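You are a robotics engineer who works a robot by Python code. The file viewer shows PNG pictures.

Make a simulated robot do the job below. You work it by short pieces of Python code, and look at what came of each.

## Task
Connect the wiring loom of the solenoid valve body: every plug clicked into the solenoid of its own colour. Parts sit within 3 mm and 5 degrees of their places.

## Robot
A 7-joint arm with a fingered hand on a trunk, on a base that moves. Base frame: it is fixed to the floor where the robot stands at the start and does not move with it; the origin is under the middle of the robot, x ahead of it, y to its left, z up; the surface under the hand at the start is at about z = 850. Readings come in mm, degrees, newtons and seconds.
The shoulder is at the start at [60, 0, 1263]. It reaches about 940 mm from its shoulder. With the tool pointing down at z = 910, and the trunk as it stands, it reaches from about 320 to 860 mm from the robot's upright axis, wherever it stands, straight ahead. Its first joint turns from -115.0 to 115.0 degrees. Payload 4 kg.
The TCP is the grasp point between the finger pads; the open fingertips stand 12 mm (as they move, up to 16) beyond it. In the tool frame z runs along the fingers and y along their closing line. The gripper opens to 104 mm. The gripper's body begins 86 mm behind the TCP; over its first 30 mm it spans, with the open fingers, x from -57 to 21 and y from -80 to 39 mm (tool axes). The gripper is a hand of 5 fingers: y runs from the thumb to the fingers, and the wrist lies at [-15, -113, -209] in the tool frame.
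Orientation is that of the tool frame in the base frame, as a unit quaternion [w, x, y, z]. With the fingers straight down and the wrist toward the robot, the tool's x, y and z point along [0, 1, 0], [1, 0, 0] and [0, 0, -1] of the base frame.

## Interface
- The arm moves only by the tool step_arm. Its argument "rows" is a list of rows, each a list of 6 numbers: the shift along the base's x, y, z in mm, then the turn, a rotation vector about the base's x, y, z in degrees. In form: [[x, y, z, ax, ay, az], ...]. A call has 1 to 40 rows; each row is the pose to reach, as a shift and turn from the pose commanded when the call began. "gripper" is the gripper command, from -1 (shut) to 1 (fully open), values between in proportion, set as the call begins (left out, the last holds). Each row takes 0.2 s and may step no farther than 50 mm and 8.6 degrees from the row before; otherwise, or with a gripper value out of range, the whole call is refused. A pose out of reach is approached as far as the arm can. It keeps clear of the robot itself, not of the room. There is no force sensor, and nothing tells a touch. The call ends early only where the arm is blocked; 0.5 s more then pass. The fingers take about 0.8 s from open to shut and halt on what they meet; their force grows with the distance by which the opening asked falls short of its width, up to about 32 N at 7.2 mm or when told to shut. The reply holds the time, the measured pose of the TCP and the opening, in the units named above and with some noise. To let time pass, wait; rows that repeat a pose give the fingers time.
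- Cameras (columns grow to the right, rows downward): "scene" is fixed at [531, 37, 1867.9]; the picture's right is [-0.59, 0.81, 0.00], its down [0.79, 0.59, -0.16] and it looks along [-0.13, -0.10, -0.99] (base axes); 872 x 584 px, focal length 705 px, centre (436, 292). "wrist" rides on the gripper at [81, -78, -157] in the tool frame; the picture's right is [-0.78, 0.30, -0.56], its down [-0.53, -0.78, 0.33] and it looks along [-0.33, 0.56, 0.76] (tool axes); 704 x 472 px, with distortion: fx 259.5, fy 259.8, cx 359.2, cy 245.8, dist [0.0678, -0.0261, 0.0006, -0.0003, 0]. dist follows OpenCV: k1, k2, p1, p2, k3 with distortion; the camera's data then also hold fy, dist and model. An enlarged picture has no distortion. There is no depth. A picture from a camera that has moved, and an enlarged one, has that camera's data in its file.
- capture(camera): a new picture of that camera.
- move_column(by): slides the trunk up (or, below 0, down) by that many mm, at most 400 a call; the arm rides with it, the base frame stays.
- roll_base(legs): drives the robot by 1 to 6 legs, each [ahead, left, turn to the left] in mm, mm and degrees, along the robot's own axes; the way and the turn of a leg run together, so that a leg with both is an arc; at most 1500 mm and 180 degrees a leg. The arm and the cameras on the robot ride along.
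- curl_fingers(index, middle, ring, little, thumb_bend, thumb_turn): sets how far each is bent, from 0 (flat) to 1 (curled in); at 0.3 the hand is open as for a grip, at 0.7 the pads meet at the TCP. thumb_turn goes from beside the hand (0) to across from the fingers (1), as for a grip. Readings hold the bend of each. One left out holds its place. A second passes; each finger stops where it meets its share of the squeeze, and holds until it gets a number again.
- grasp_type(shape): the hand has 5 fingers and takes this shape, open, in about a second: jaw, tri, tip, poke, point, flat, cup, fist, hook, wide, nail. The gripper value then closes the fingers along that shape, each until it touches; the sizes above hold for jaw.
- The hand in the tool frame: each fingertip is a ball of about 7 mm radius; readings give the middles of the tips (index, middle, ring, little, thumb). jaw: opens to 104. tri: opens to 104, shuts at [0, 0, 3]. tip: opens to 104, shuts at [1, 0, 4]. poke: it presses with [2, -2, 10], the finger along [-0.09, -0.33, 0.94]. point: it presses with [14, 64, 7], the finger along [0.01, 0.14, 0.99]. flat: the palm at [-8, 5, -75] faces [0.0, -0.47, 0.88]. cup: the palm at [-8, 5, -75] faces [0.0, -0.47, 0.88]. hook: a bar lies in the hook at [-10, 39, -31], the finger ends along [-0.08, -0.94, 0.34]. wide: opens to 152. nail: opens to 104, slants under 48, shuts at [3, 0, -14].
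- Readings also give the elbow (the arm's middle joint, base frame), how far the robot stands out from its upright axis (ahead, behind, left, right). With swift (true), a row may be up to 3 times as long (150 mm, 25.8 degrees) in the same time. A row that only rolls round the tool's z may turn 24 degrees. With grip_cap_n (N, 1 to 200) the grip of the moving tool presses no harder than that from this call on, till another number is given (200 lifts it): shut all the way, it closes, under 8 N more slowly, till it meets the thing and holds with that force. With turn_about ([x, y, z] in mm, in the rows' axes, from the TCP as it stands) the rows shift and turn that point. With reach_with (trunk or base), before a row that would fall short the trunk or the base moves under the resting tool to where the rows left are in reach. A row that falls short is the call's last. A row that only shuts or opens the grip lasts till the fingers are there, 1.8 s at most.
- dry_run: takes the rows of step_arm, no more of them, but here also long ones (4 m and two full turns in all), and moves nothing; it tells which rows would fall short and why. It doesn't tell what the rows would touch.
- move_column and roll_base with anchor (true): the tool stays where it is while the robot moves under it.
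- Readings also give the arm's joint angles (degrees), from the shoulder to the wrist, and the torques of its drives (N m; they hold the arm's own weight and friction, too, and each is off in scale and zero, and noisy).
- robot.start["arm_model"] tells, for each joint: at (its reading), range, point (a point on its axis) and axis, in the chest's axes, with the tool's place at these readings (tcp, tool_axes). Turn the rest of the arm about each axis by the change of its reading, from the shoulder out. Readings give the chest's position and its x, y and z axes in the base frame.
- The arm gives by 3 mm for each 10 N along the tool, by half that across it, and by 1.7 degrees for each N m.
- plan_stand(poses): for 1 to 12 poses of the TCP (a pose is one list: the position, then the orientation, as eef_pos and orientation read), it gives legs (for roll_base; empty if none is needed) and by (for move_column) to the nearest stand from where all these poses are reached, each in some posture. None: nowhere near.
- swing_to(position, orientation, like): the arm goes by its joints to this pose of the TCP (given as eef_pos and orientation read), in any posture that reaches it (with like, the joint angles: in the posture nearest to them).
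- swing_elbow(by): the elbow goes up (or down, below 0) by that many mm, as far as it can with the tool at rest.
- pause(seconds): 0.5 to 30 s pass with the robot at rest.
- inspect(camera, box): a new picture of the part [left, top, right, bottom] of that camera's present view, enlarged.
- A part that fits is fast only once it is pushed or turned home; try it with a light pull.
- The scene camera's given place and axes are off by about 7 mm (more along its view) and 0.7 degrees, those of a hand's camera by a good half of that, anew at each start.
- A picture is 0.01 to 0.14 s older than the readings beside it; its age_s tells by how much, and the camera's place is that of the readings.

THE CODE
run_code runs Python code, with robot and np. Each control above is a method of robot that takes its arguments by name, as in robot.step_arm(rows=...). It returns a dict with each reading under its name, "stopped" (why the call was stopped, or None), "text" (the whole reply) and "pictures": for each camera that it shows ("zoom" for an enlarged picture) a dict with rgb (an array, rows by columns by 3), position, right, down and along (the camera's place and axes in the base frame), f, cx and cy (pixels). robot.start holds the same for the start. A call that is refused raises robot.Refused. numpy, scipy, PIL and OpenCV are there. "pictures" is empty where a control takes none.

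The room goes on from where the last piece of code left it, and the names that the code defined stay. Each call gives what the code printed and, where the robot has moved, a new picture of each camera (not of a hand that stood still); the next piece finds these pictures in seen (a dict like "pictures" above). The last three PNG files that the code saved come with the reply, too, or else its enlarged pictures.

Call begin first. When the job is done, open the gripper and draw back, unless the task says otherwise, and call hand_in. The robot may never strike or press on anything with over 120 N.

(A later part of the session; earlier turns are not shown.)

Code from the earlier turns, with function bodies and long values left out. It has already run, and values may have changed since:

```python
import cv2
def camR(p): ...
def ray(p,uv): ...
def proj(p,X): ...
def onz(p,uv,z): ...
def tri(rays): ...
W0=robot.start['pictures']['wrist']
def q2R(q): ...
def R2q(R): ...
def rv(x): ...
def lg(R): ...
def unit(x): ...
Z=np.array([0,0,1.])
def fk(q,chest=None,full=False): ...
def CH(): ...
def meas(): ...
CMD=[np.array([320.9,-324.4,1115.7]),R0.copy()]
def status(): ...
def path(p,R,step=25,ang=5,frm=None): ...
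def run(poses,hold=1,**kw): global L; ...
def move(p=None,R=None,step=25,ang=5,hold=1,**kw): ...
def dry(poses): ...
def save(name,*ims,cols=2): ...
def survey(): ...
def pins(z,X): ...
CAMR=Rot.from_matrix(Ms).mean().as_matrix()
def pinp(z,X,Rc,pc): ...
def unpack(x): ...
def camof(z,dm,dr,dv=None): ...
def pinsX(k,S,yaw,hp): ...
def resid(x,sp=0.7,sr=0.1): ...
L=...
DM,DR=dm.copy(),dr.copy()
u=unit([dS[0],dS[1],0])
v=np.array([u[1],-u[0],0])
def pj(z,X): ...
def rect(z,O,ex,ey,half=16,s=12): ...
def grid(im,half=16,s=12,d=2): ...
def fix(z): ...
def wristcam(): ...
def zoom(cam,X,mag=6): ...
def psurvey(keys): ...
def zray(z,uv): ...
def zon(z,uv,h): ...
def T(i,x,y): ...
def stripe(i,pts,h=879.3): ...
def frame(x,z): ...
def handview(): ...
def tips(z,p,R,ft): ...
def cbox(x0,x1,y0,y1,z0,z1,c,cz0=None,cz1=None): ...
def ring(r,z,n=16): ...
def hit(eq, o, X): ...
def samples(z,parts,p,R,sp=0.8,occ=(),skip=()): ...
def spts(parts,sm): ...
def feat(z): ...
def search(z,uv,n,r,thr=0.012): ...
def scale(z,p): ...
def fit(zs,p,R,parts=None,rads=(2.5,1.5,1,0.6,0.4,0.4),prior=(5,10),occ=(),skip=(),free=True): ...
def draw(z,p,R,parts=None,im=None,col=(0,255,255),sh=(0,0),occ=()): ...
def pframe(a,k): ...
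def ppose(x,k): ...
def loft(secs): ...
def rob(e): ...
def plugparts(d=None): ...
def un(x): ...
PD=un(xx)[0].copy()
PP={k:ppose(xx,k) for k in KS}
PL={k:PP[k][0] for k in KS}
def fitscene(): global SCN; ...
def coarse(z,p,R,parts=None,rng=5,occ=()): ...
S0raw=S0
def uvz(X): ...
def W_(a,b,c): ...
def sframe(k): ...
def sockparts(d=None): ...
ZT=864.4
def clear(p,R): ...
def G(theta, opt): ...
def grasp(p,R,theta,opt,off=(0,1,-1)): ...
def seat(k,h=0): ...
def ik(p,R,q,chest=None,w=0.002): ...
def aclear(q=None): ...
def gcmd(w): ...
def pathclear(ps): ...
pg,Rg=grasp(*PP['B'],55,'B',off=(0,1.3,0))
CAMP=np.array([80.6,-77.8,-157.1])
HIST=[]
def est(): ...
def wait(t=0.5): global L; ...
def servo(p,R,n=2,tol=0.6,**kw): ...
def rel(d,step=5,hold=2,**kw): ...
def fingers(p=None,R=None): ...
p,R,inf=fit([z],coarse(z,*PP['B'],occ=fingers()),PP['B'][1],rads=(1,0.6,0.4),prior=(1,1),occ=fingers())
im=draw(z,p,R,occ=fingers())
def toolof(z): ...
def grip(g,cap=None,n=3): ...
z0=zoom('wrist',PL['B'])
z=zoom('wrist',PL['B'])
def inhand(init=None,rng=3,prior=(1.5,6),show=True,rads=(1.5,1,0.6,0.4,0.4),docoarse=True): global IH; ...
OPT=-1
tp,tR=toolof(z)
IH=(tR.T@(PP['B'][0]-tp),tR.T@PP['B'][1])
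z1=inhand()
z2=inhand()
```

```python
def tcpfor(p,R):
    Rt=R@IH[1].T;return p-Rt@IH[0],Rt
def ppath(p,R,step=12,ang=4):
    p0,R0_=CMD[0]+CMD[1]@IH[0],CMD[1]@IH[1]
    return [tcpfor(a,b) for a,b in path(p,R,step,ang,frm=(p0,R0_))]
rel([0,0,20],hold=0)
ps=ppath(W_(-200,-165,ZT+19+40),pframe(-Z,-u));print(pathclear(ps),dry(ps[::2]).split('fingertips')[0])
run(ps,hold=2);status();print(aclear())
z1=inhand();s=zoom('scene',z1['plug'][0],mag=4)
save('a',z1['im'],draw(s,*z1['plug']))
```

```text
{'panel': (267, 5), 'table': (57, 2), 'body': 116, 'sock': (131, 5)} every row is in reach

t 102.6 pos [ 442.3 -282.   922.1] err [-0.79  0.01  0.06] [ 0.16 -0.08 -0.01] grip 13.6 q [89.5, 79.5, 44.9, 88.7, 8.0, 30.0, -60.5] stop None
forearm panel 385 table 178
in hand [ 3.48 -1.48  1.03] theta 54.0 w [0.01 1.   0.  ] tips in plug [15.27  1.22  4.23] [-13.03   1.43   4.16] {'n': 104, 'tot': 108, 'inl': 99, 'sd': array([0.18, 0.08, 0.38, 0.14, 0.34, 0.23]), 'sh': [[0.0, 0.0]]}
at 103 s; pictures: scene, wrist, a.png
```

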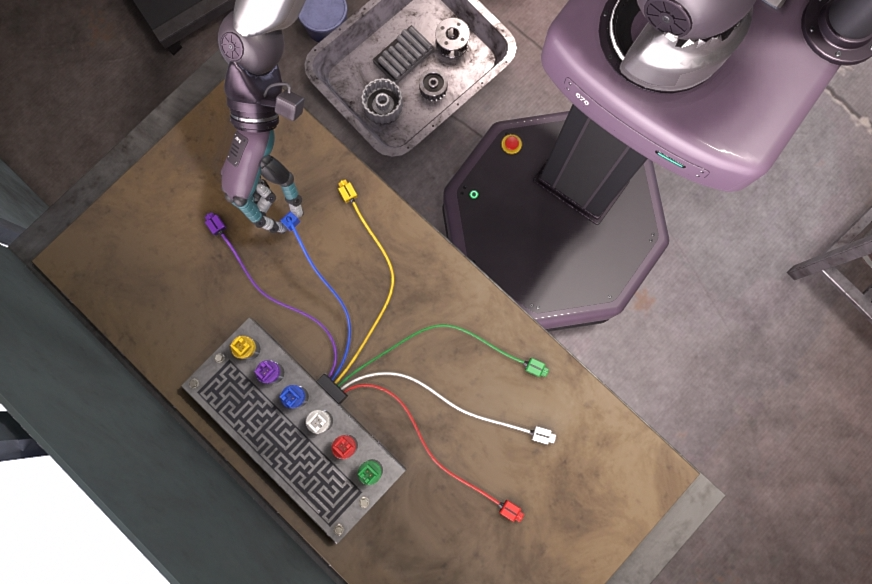

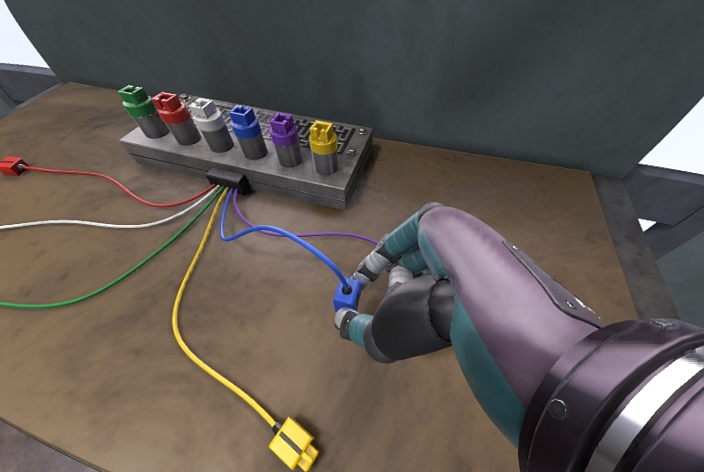

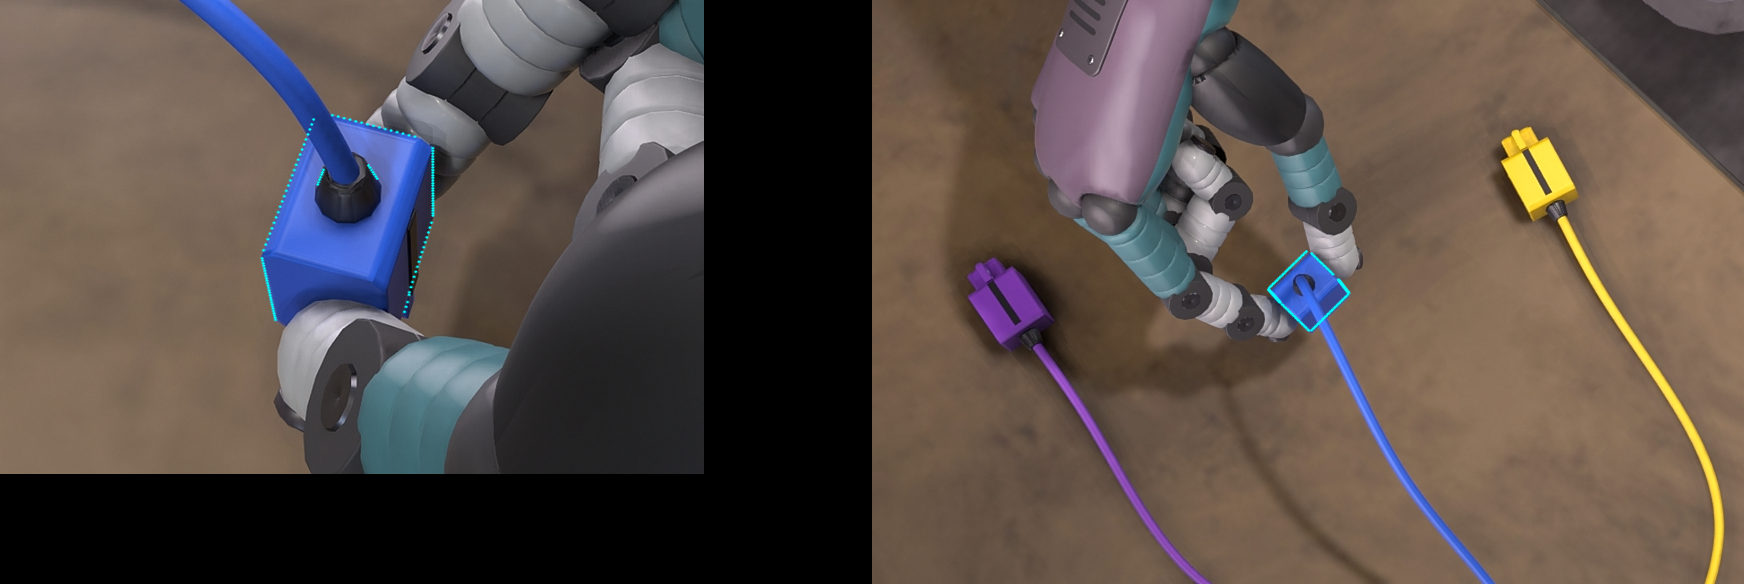

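```python
def force(tau):
    p,R,P,A=fk(L['joint angles'],full=True)
    J=np.array([np.cross(A[i],(p-P[i])/1000) for i in range(7)])
    wts=np.array([1,1,1,1,3,3,3.])
    return -np.linalg.lstsq(J*wts[:,None],tau*wts,rcond=None)[0]
def tq(n=2):
    T=[L['joint torques']]
    for i in range(n-1): wait();T.append(L['joint torques'])
    return np.mean(T,0)
rel([0,0,-32],step=6);t0=tq(3)
for i in range(8):
    rel([0,0,-1.5],hold=1);t=tq(2);pe,Re=est()
    z=zoom('wrist',pe);tp,tR=toolof(z);occ=fingers(tp,tR);p,R,inf=fit([z],tp+tR@IH[0],tR@IH[1],rads=(1,0.6,0.4),prior=(1,4),occ=occ)
    pi=tR.T@(p-tp);a=tR.T@R[:,2]
    print('cmd plug z %.1f'%(CMD[0]+CMD[1]@IH[0])[2],'tcp z %.1f'%pe[2],'F',force(t-t0),'dt',(t-t0)[4:],'ih',pi,'th %.1f'%np.degrees(np.arctan2(a[2],-a[0])),L['fingertips'][0],L['fingertips'][4])
    if force(t-t0)[2]>5: break
save('a',draw(z,p,R,occ=occ))
```

```text
cmd plug z 889.7 tcp z 888.7 F [-0.05  0.01  0.07] dt [0.02 0.   0.03] ih [ 3.43 -1.64  0.64] th 54.1 [0.1, 13.8, 3.8] [-0.8, -14.8, 3.1]
cmd plug z 888.2 tcp z 887.4 F [ 0.    0.06 -0.15] dt [0.05 0.03 0.04] ih [ 3.4  -1.62  0.68] th 54.0 [0.1, 13.8, 3.8] [-0.8, -14.8, 3.1]
cmd plug z 886.7 tcp z 886.0 F [-0.08 -0.08  0.47] dt [0.   0.01 0.01] ih [ 3.69 -1.57  0.86] th 54.4 [0.1, 13.8, 3.8] [-0.8, -14.8, 3.1]
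cmd plug z 885.2 tcp z 883.6 F [-0.41 -0.22  0.48] dt [0.   0.01 0.02] ih [ 3.75 -1.68  0.63] th 54.2 [0.1, 13.8, 3.8] [-0.8, -14.8, 3.1]
cmd plug z 883.7 tcp z 882.0 F [-0.42  0.12  0.52] dt [-0.03 -0.09  0.03] ih [ 3.76 -1.69  0.65] th 54.2 [0.1, 13.8, 3.8] [-0.8, -14.8, 3.1]
cmd plug z 882.2 tcp z 881.3 F [ 0.01 -0.01  0.13] dt [-0.01  0.02  0.02] ih [ 3.85 -1.78  0.44] th 54.6 [0.1, 13.8, 3.8] [-0.8, -14.8, 3.1]
cmd plug z 880.7 tcp z 880.4 F [-0.51 -0.06  2.6 ] dt [-0.28 -0.23 -0.08] ih [ 4.23 -1.8   0.32] th 54.9 [1.1, 13.4, 4.2] [0.8, -15.1, 2.8]
cmd plug z 879.2 tcp z 880.6 F [1.5  0.01 5.17] dt [-0.64 -0.35 -0.13] ih [ 4.45 -1.71  0.1 ] th 54.8 [1.1, 13.4, 4.2] [0.8, -15.1, 2.8]
at 115 s; pictures: scene, wrist, a.png
```

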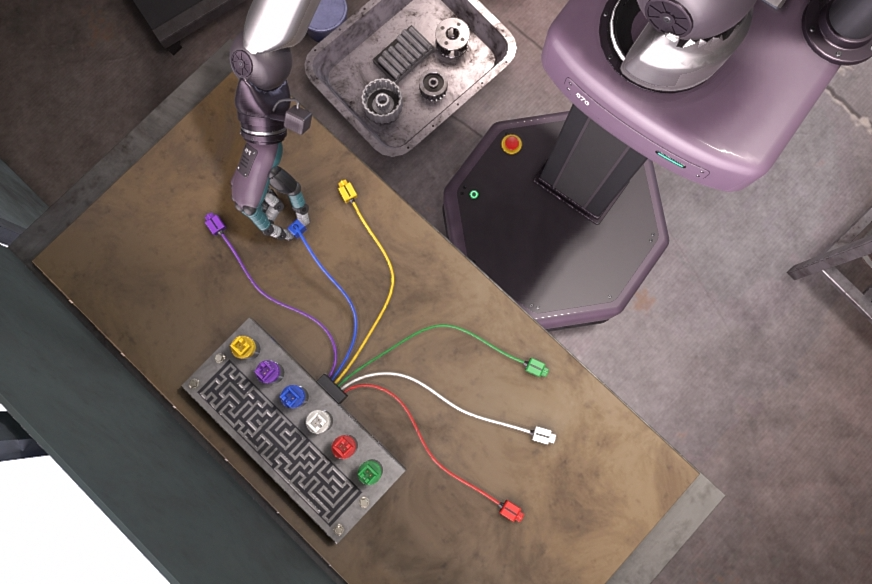

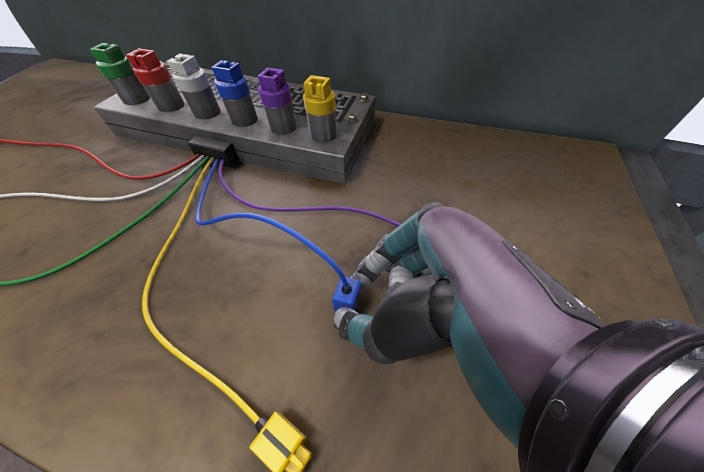

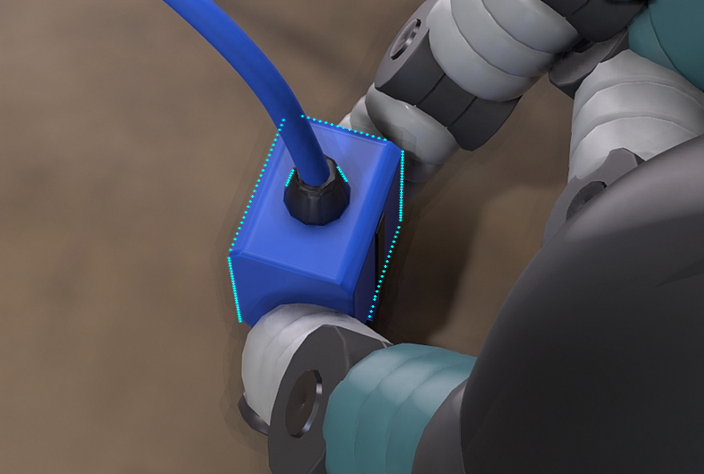

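```python
def pivot(d,pt=np.array([0.6,-0.8,3.4]),shift=(0,0,0),ang=2.5):
    # raise theta by d (option B): turn the hand about its y axis through the pinch
    c=CMD[0]+CMD[1]@pt;n=int(np.ceil(abs(d)/ang));ps=[]
    for i in range(1,n+1):
        R=CMD[1]@rv([0,-d*i/n,0]);ps.append((c+np.array(shift)*i/n-R@pt,R))
    return ps
ps=pivot(10);print(ps[-1][1][:,2],CMD[1][:,2])
run(ps,hold=2)
old=IH
z1=inhand(init=(IH[0],rv([0,5,0])@IH[1]),prior=(1.5,10));print(force(tq(2)-t0),z1['plug'])
save('a',z1['im'])
```

```text
[ 0.06  0.42 -0.9 ] [ 0.08  0.57 -0.82]
in hand [ 4.57 -2.89 -1.95] theta 63.6 w [-0.02  1.    0.03] tips in plug [16.51  0.32  6.52] [-12.2    1.84   6.38] {'n': 92, 'tot': 98, 'inl': 91, 'sd': array([0.16, 0.05, 0.27, 0.18, 0.62, 0.14]), 'sh': [[0.0, 0.0]]}
[-0.53  0.93  5.44] (array([ 440.14, -275.18,  884.54]), array([[ 0.99, -0.15, -0.03],
       [-0.15, -0.99, -0.01],
       [-0.03,  0.02, -1.  ]]))
at 117 s; pictures: scene, wrist, a.png
```

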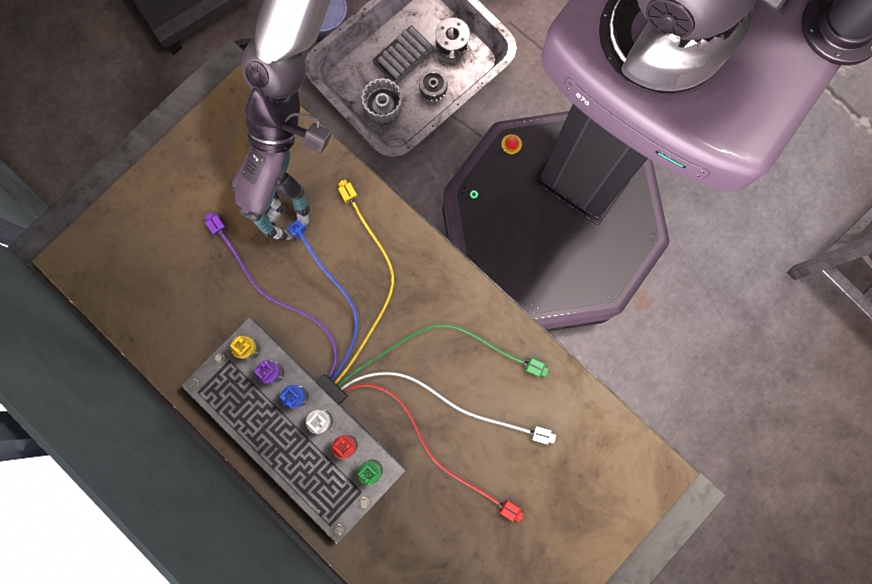

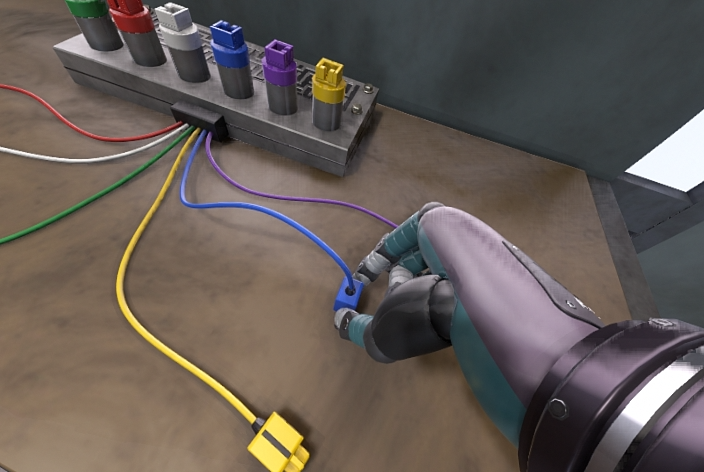

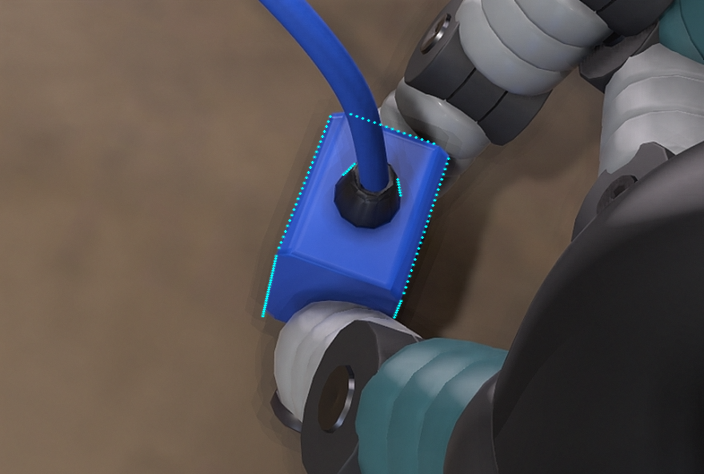

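```python
run(pivot(9),hold=2)
z1=inhand(init=(old[0],rv([0,8,0])@IH[1]),prior=(0.7,10));print(force(tq(2)-t0),z1['plug'])
run(pivot(9),hold=2)
z2=inhand(init=(old[0],rv([0,8,0])@IH[1]),prior=(0.7,10));print(force(tq(2)-t0),z2['plug'])
s=zoom('scene',z2['plug'][0],mag=6)
save('a',z1['im'],z2['im'],draw(s,*z2['plug']))
```

```text
in hand [ 3.46 -1.48 -0.58] theta 71.1 w [0.01 1.   0.  ] tips in plug [14.87  0.82  5.29] [-13.84   1.83   4.02] {'n': 95, 'tot': 99, 'inl': 94, 'sd': array([0.18, 0.05, 0.35, 0.12, 0.35, 0.14]), 'sh': [[0.0, 0.0]]}
[-1.    1.95  8.06] (array([ 442.84, -275.93,  883.34]), array([[ 0.99, -0.14, -0.  ],
       [-0.14, -0.99, -0.04],
       [ 0.  ,  0.04, -1.  ]]))
in hand [ 3.02 -1.72 -1.75] theta 79.5 w [ 0.02  1.   -0.01] tips in plug [15.03  1.11  6.38] [-14.58   1.62   5.52] {'n': 98, 'tot': 102, 'inl': 89, 'sd': array([0.16, 0.09, 0.31, 0.17, 0.29, 0.16]), 'sh': [[0.0, 0.0]]}
[-2.54  2.91  9.15] (array([ 442.17, -275.02,  882.99]), array([[ 0.99, -0.13,  0.01],
       [-0.13, -0.99, -0.06],
       [ 0.01,  0.06, -1.  ]]))
at 121 s; pictures: scene, wrist, a.png
```

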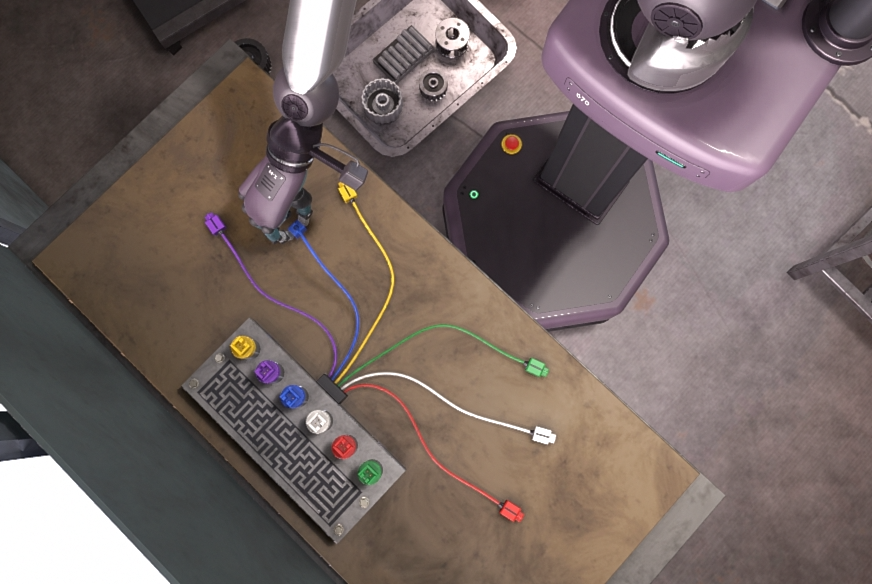

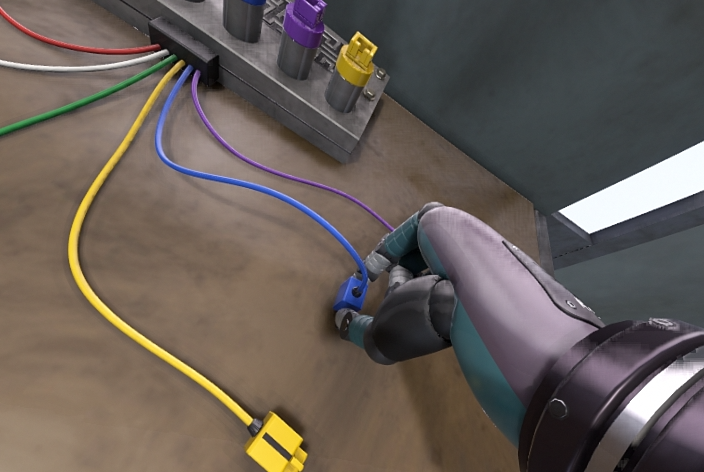

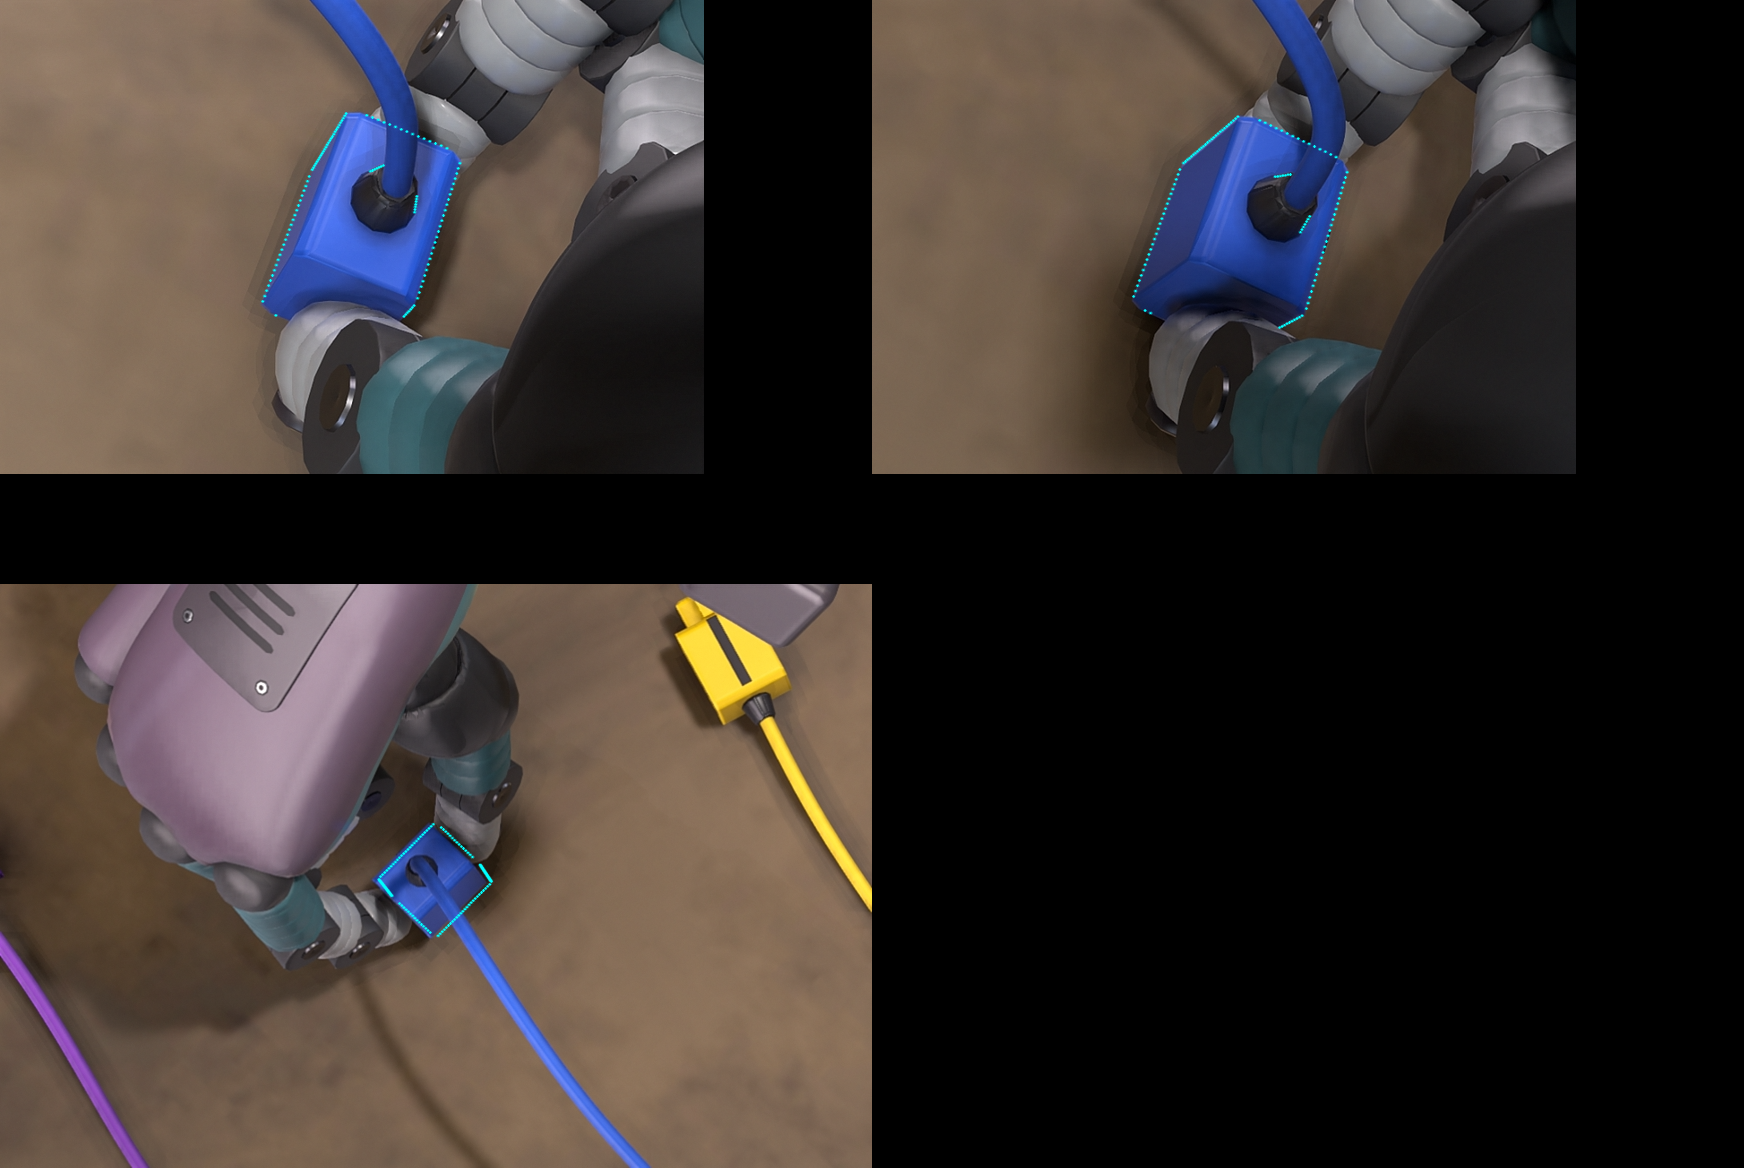

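```python
rel([0,0,8],step=2);z1=inhand(prior=(0.7,6))
grip(-1,25,4);z2=inhand(prior=(0.7,6))
rel([0,0,50],step=12);z3=inhand(prior=(0.7,6));s=zoom('scene',z3['plug'][0],mag=6)
save('a',z1['im'],z2['im'],z3['im'],draw(s,*z3['plug'])[56:528,84:788])
```

```text
in hand [ 2.42 -1.77 -2.31] theta 77.5 w [0.02 1.   0.  ] tips in plug [15.72  1.58  7.15] [-14.08   1.31   5.58] {'n': 58, 'tot': 100, 'inl': 42, 'sd': array([0.3 , 0.16, 0.59, 0.22, 0.61, 0.24]), 'sh': [[0.0, 0.0]]}
grip 12.3 [-0.3, 14.0, 4.4] [0.0, -14.8, 2.0] [0.64, 1.0, 1.0, 1.0, 0.64, 1.0]
in hand [ 2.69 -0.17 -3.74] theta 75.9 w [ 0.09  0.98 -0.16] tips in plug [12.34  1.56 11.02] [-15.55   0.42   3.5 ] {'n': 51, 'tot': 98, 'inl': 40, 'sd': array([0.26, 0.13, 0.55, 0.19, 0.38, 0.32]), 'sh': [[0.0, 0.0]]}
in hand [ 3.77  2.52 -5.58] theta 75.0 w [ 0.09  0.99 -0.13] tips in plug [ 8.58  2.36 10.7 ] [-18.42   0.74   5.64] {'n': 69, 'tot': 128, 'inl': 49, 'sd': array([0.13, 0.1 , 0.5 , 0.17, 0.33, 0.24]), 'sh': [[0.0, 0.0]]}
at 125 s; pictures: scene, wrist, a.png
```

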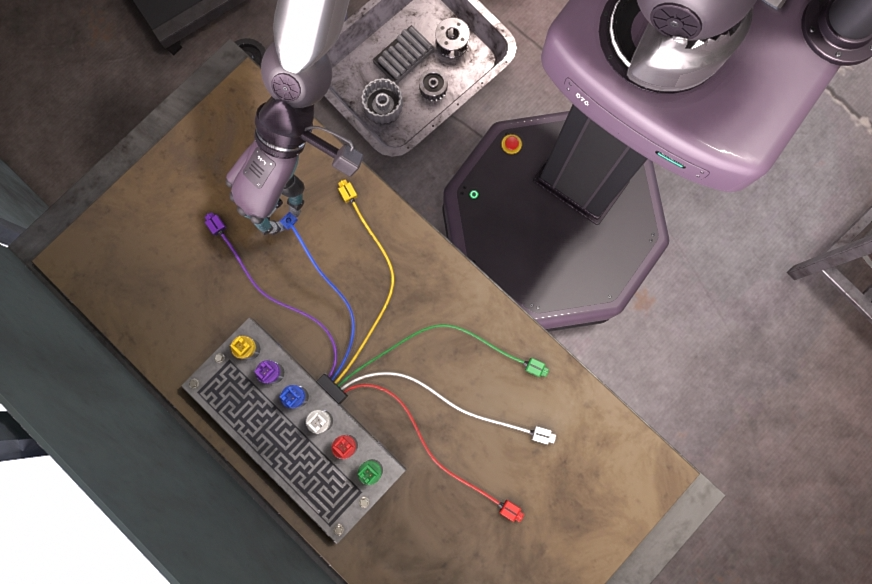

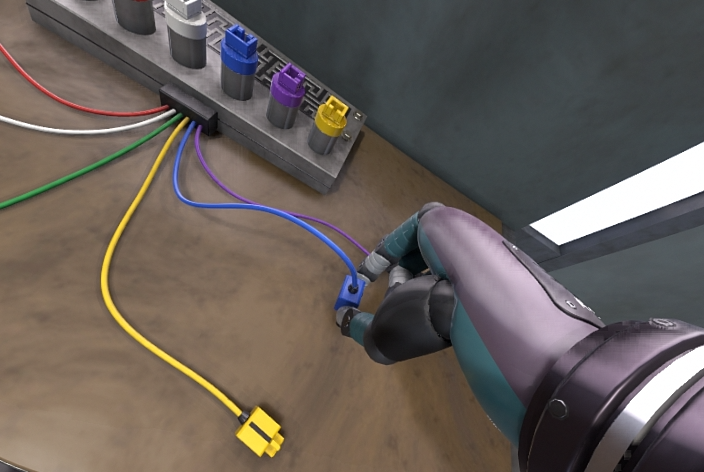

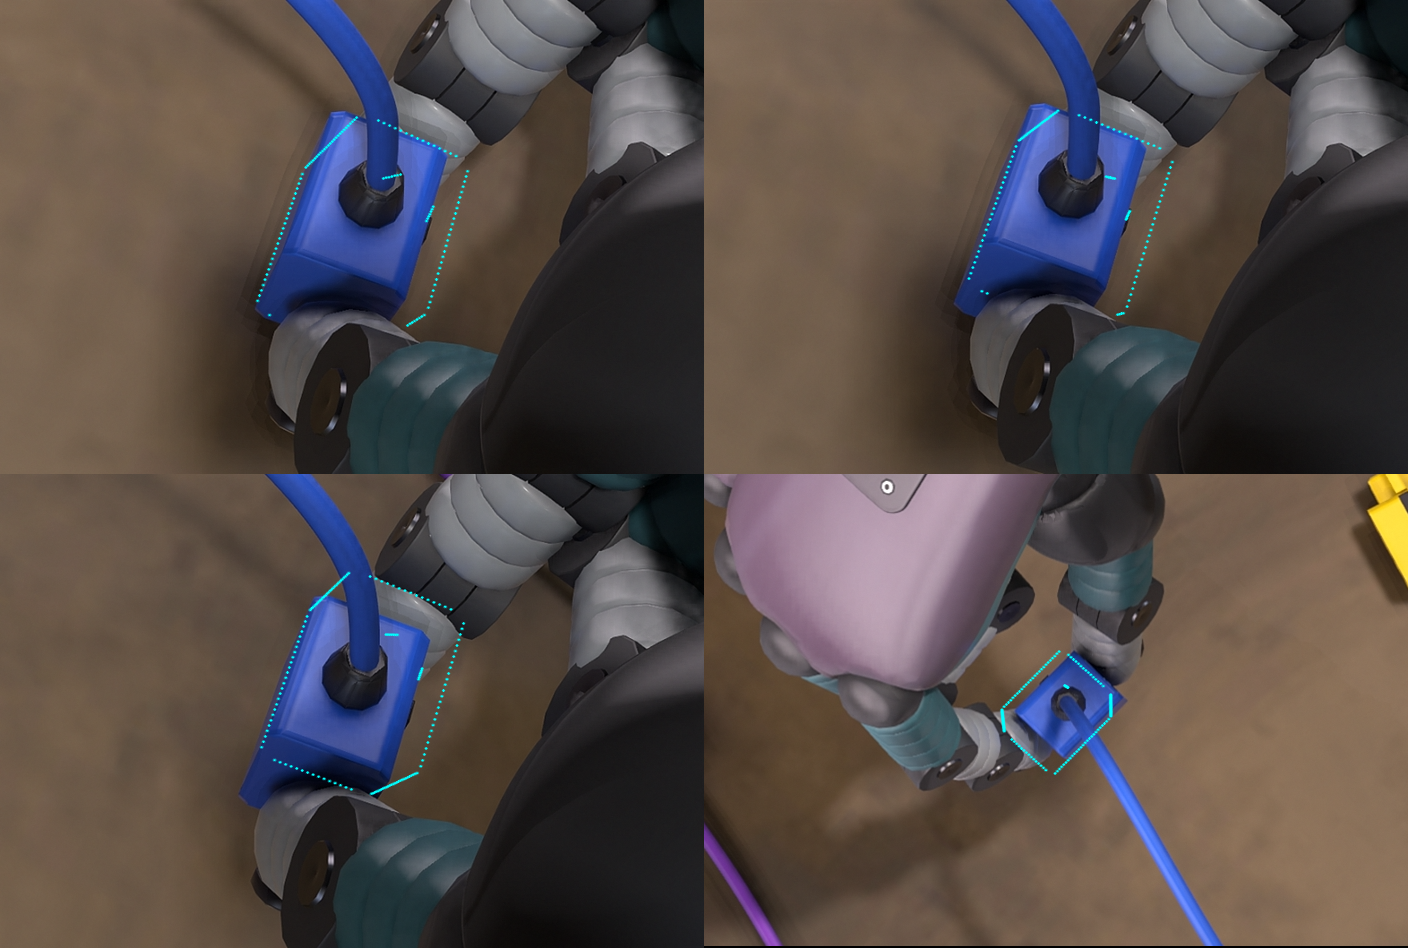

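```python
def plugparts(d=None):
    d=PD if d is None else d
    hw,hk,ha,nw,nk,na,rk,s0,s1,c,cz,sh,re,nc,ncz,sw,r0,r1,cw=d
    return [loft([(-ha,hw-cw,hk-c,0,0),(-ha+cz,hw,hk,0,0),(ha-cz,hw,hk,0,0),(ha,hw-cw,hk-c,0,0)]),
            loft([(ha-2,nw,nk,0,0),(na-ncz,nw,nk,0,0),(na,nw-nc,nk-nc,0,0)]),
            loft([(ha-2,1.4,2,0,rk-2),(na-ncz,1.4,2,0,rk-2),(na,0.4,1.1,0,rk-2)]),
            np.r_[ring(r0,-ha-0.05,12),ring(r1,re,12)],np.array([(-sw,hk+sh,s0),(sw,hk+sh,s0),(sw,hk+sh,s1),(-sw,hk+sh,s1)])]
def theta(Ri): a=Ri[:,2];return np.degrees(np.arctan2(a[2],a[0]*OPT))
def inhand(ths=(0,),prior=(1,6),rng=3,z=None,quiet=False,init=None):
    global IH
    p,R=meas();pi,Ri=IH if init is None else init;ft=np.array(L['fingertips']);m=(ft[0]+ft[4])/2
    if z is None: z=zoom('wrist',p+R@pi)
    tp,tR=toolof(z);occ=fingers(tp,tR);best=None
    for d in ths:
        D=rv([0,-OPT*d,0]);p0,R0_=tp+tR@(m+D@(pi-m)),tR@D@Ri
        p0=coarse(z,p0,R0_,rng=rng,occ=occ)
        r=fit([z],p0,R0_,rads=(1.5,1,0.6,0.4,0.4),prior=prior,occ=occ)
        if best is None or r[2]['inl']/r[2]['tot']>best[2]['inl']/best[2]['tot']: best=r
    p,R,inf=best;IH=(tR.T@(p-tp),tR.T@R)
    if not quiet: print('in hand',IH[0],'theta %.1f'%theta(IH[1]),'w',IH[1][:,0],'tips in plug',IH[1].T@(ft[0]-IH[0]),IH[1].T@(ft[4]-IH[0]),'inl %d/%d'%(inf['inl'],inf['tot']))
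    z['plug']=(p,R);z['im']=draw(z,p,R,occ=occ);z['inf']=inf;return z
IH=(np.array([3.5,-1.6,-1]),G(68,'B').T)
z3=inhand(ths=(-6,0,6));s=zoom('scene',z3['plug'][0],mag=6)
save('a',z3['im'],draw(s,*z3['plug'])[56:528,84:788])
```

```text
in hand [ 3.39 -0.75 -0.67] theta 68.3 w [-0.01  1.    0.09] tips in plug [13.77  2.62  3.5 ] [-13.7    1.85   5.  ] inl 96/109
at 125 s; pictures: a.png
```

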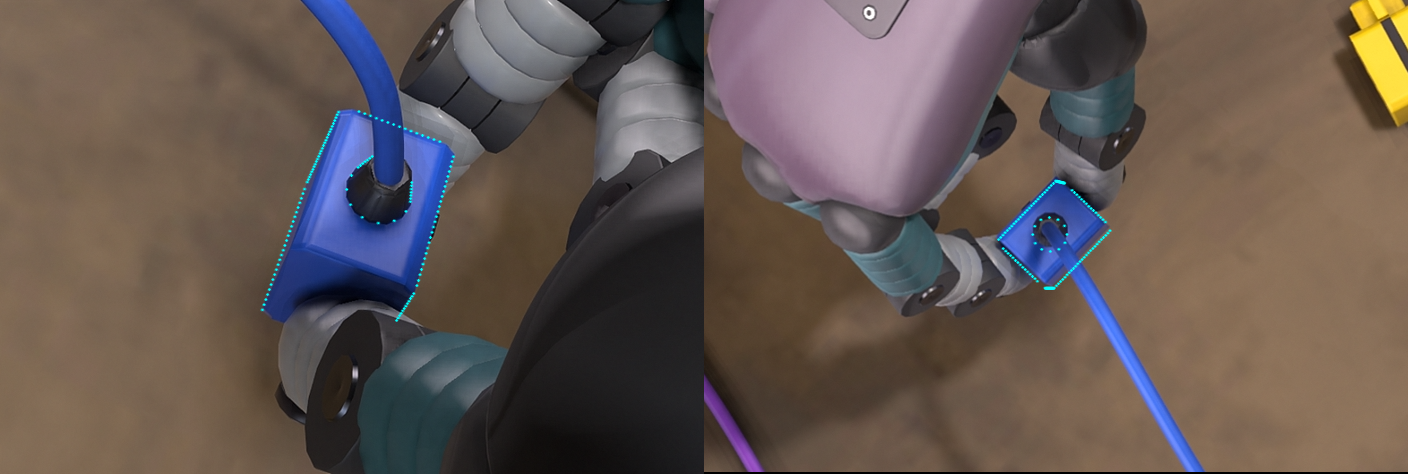

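```python
def touch(step=1.0,F=3.5,nmax=10):
    global t0
    t0=tq(3)
    for i in range(nmax):
        rel([0,0,-step],hold=1);f=force(tq(2)-t0)
        if f[2]>F: break
    print('touch F',f,'cmd plug z %.1f'%(CMD[0]+CMD[1]@IH[0])[2]);return f
def pivot_to(goal,F=4,d=6):
    for i in range(10):
        th=theta(IH[1])
        if th>goal-1: break
        dd=min(d,goal-th+1);f=force(tq(2)-t0)
        run(pivot(dd,shift=(0,0,float(np.clip((f[2]-F)/2.5,-1,1)))),hold=2)
        z=inhand(ths=(dd*0.9,dd*0.4));print('   F',f,'plug axis',z['plug'][1][:,2])
        if z['plug'][1][2,2]>-0.98: print('leaning');break
    return z
grip(-1,8,3)
run(ppath(W_(-200,-165,ZT+19+4),pframe(-Z,-u),step=8),hold=2);z=inhand()
touch();z=pivot_to(95)
rel([0,0,10],step=2);z2=inhand(ths=(-15,-10,-5))
save('a',z['im'],z2['im'])
```

```text
grip 14.0 [-0.4, 13.8, 4.2] [0.3, -15.0, 2.7] [0.64, 1.0, 1.0, 1.0, 0.64, 1.0]
in hand [ 3.78 -1.37 -0.34] theta 68.4 w [-0.    1.    0.07] tips in plug [15.07  1.82  4.55] [-13.37   1.78   5.02] inl 100/107
touch F [ 1.06 -0.88  5.67] cmd plug z 879.2
in hand [ 3.48 -1.12 -1.69] theta 73.9 w [-0.02  1.    0.07] tips in plug [15.06  1.95  5.6 ] [-14.38   2.23   6.08] inl 104/113
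   F [ 1.4  -0.76  4.72] plug axis [ 0.02 -0.   -1.  ]
in hand [ 3.03 -1.34 -2.27] theta 78.3 w [0.01 1.   0.06] tips in plug [15.16  2.23  6.15] [-13.42   1.69   5.44] inl 91/107
   F [-0.09 -0.18  6.52] plug axis [ 0.03 -0.04 -1.  ]
in hand [ 3.38 -2.19 -1.74] theta 78.4 w [-0.01  1.    0.04] tips in plug [15.29  0.95  5.19] [-13.62   2.14   5.39] inl 94/108
   F [-0.16  1.25  6.09] plug axis [ 0.03 -0.14 -0.99]
in hand [ 3.31 -2.08 -1.57] theta 80.9 w [-0.02  1.    0.02] tips in plug [15.1   0.9   5.22] [-13.41   1.56   4.71] inl 81/102
   F [-0.78  2.26  5.74] plug axis [ 0.04 -0.21 -0.98]
leaning
in hand [ 3.23 -2.01 -0.95] theta 71.7 w [0.03 1.   0.03] tips in plug [14.99  0.99  4.69] [-12.83   0.76   4.75] inl 96/102
at 147 s; pictures: scene, wrist, a.png
```

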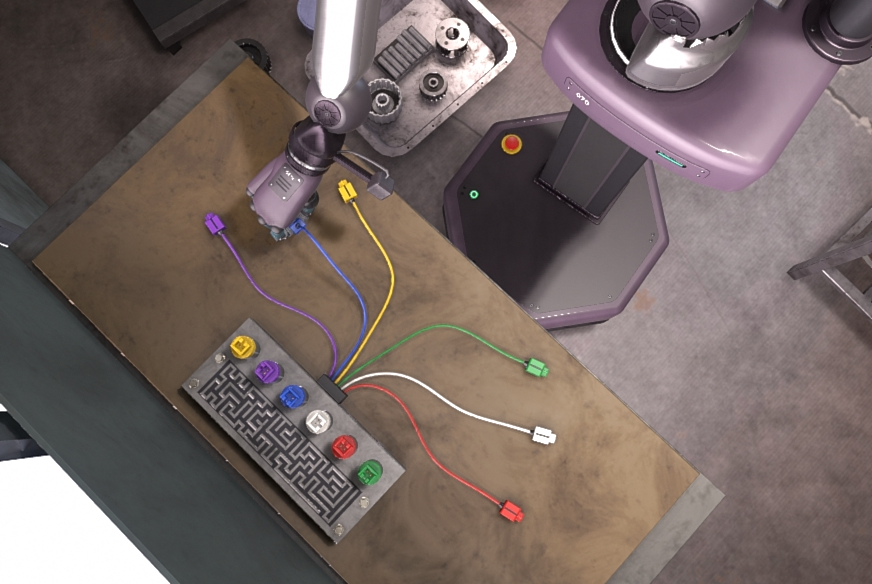

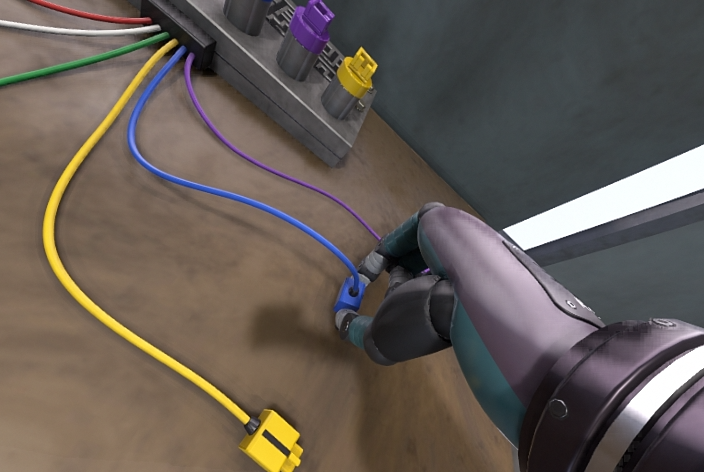

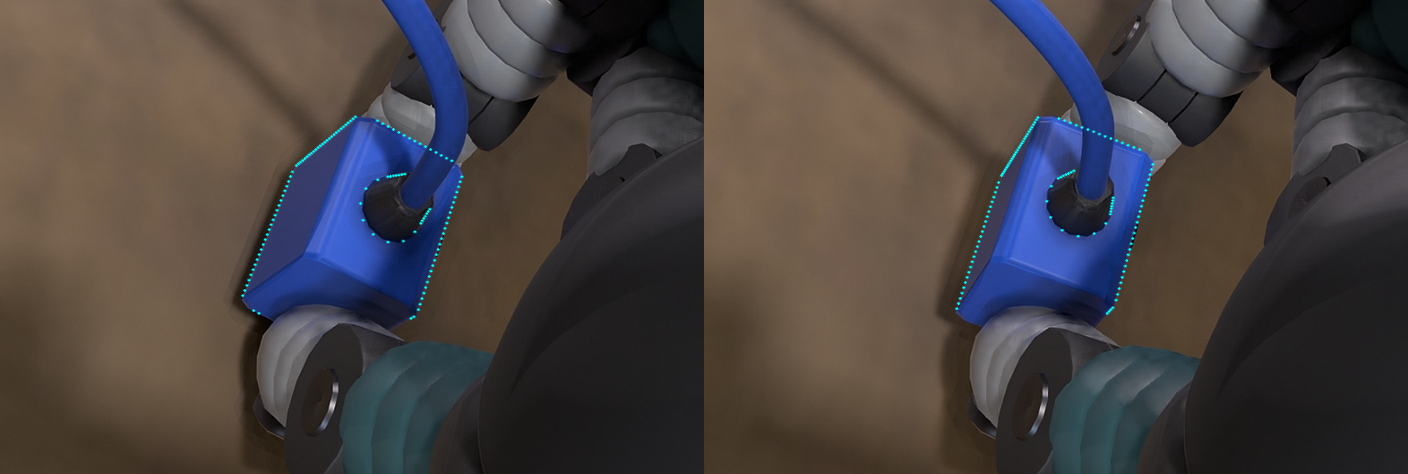

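```python
grip(-1,25,3)
rel([0,0,110],step=15)
z=inhand()
for h in (0,15,40):
    p,R=tcpfor(*seat('B',h));print(h,clear(p,R),dry([(p,R)]).split('fingertips')[0])
    q,e=ik(p,R,[30,70,0,60,-30,60,-60]);print(q,e,aclear(q),fk(q,full=True)[2][3])
status()
```

```text
grip 11.9 [0.9, 12.6, 4.1] [-0.3, -15.3, 3.1] [0.66, 1.0, 1.0, 1.0, 0.64, 1.0]
in hand [ 4.12 -1.78 -1.07] theta 71.4 w [0.01 1.   0.04] tips in plug [14.54  1.68  5.45] [-12.79   1.3    5.02] inl 94/103
0 {'panel': (28, 19), 'table': (99, 2), 'body': 53, 'sock': (-2, 1)} every row is in reach

[ 26.55  92.66  33.92  16.55   0.45  96.96 -95.46] 0.0017550384872901286 forearm panel 23 table 243 [ 373.22 -156.32 1248.88]
15 {'panel': (28, 19), 'table': (114, 2), 'body': 68, 'sock': (13, 1)} every row is in reach

[ 27.27  90.44  34.22  19.01   0.42  96.74 -94.74] 0.0014594435528690738 forearm panel 23 table 258 [ 371.58 -160.38 1262.46]
40 {'panel': (28, 19), 'table': (139, 2), 'body': 93, 'sock': (38, 1)} every row is in reach

[ 28.12  87.2   34.63  21.93   0.59  96.96 -93.54] 0.0011914943496759095 forearm panel 23 table 283 [ 368.79 -164.83 1282.23]
t 150.3 pos [ 440.2 -277.8 1001.3] err [-2.26  2.46  0.39] [-0.03  0.02  0.26] grip 11.9 q [83.2, 53.1, 43.6, 116.5, 10.4, -10.7, -65.4] stop None
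at 150 s; pictures: scene, wrist, 347_zoom.png
```

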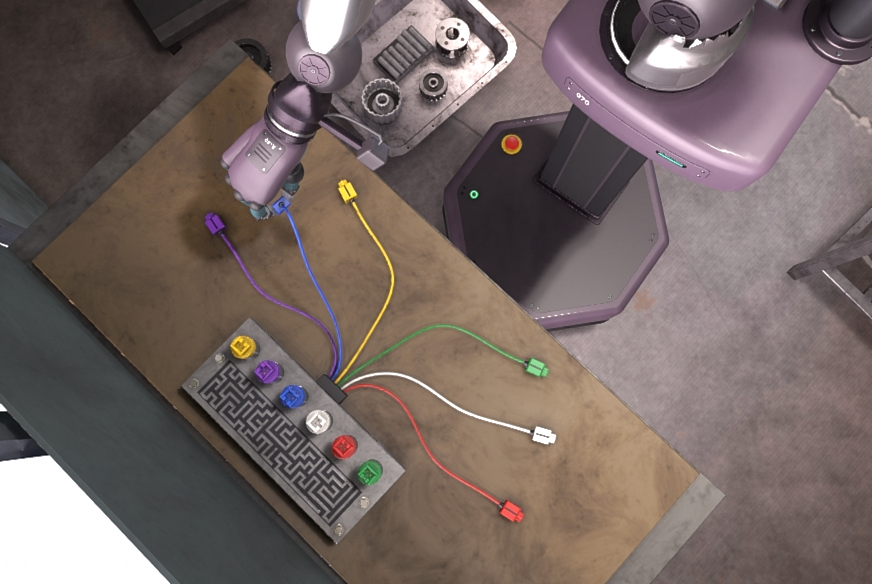

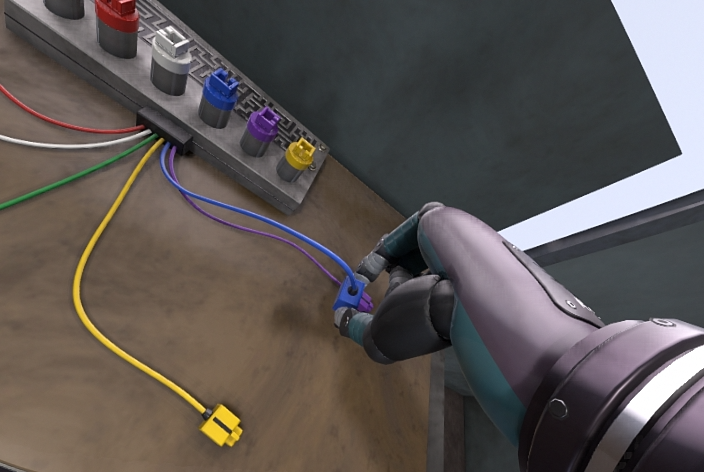

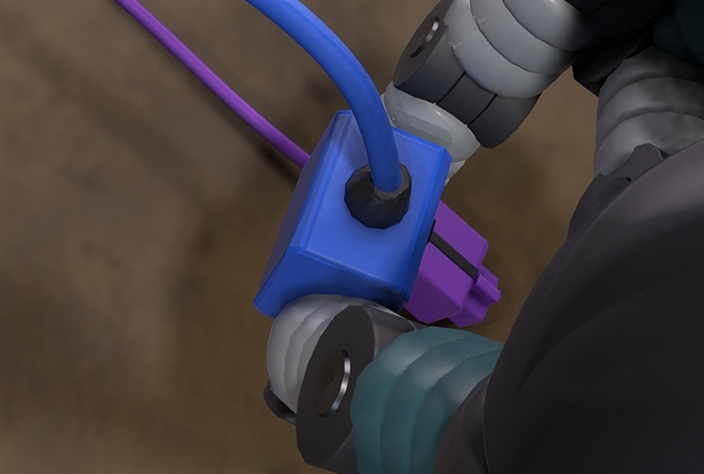

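```python
def calw(w):
    Rc,pc=camof(w,DM,DR);d=dict(w);d.update(position=pc,right=Rc[:,0],down=Rc[:,1],along=Rc[:,2]);return d
wn=calw(robot.capture(camera='wrist')['pictures']['wrist']);w0=calw(W0)
X,e=tri([ray(wn,(681,154)),ray(w0,(601,157))]);print(uvz(X),e)
# top edge in the scene picture
im=S0raw['rgb'].astype(float).mean(2)
s=robot.inspect(camera='scene',box=[0,380,305,584])['pictures']['zoom'];s=dict(s);s['cam']='scene';fix(s)
im=s['rgb'].copy()
for vv,col in((140,(255,0,0)),(150,(0,255,0)),(160,(0,128,255))):
    q=pj(s,[W_(-300,vv,X[2]),W_(200,vv,X[2])]).round().astype(int);cv2.line(im,tuple(q[0]),tuple(q[1]),col,1)
save('a',im)
```

```text
[-495.24  144.66 1209.46] [np.float64(1.5144348098253437), np.float64(1.5144348098249791)]
at 150 s; pictures: a.png
```

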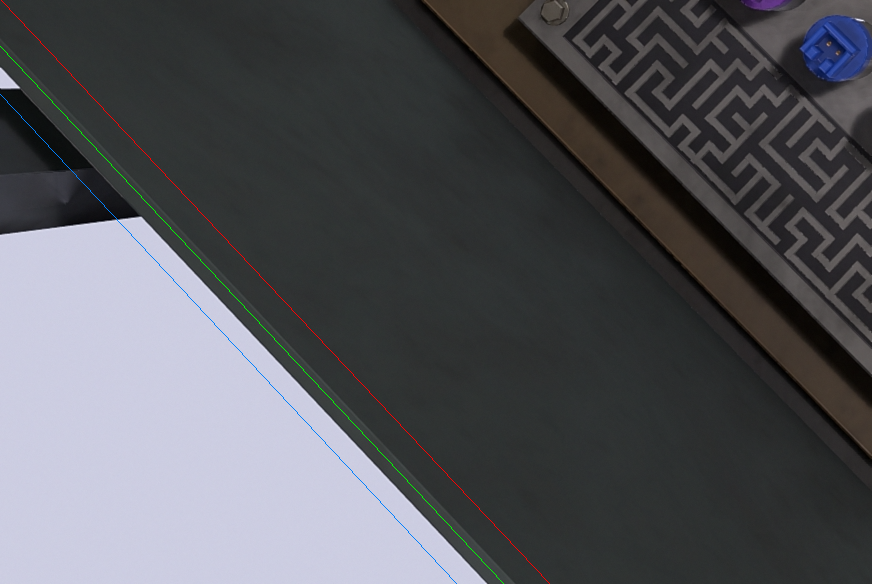

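```python
ps=ppath(W_(-70,-100,1010),pframe(-Z,unit(v-0.3*u)));print(pathclear(ps),dry(ps[::2]).split('fingertips')[0])
run(ps,hold=0);status();print(aclear())
ps=ppath(seat('B',35)[0]-30*v,seat('B')[1]);print(pathclear(ps),dry(ps).split('fingertips')[0])
run(ps,hold=2);status();print(aclear())
z=inhand();s=zoom('scene',W_(-100,90,1150),mag=2.5)
save('a',z['im'],s)
```

```text
{'panel': (158, 15), 'table': (141, 2), 'body': 117, 'sock': (88, 11)} every row is in reach

t 154.9 pos [ 526.5 -155.5 1008.4] err [-0.97  2.66  0.67] [-0.18 -0.03 -0.2 ] grip 12.0 q [55.1, 70.2, 43.8, 70.0, -3.5, 68.4, -85.6] stop None
forearm panel 163 table 291
{'panel': (58, 19), 'table': (134, 2), 'body': 88, 'sock': (37, 1)} every row is in reach

t 157.2 pos [ 601.5 -118.9  996.1] err [-1.3   1.19  0.45] [0.11 0.16 0.1 ] grip 11.8 q [36.5, 81.7, 43.5, 41.1, -7.8, 87.6, -91.3] stop None
forearm panel 54 table 279
in hand [ 4.03 -1.68 -0.83] theta 72.0 w [-0.    1.    0.04] tips in plug [14.46  1.59  5.12] [-12.87   1.44   4.8 ] inl 98/103
at 157 s; pictures: scene, wrist, a.png
```

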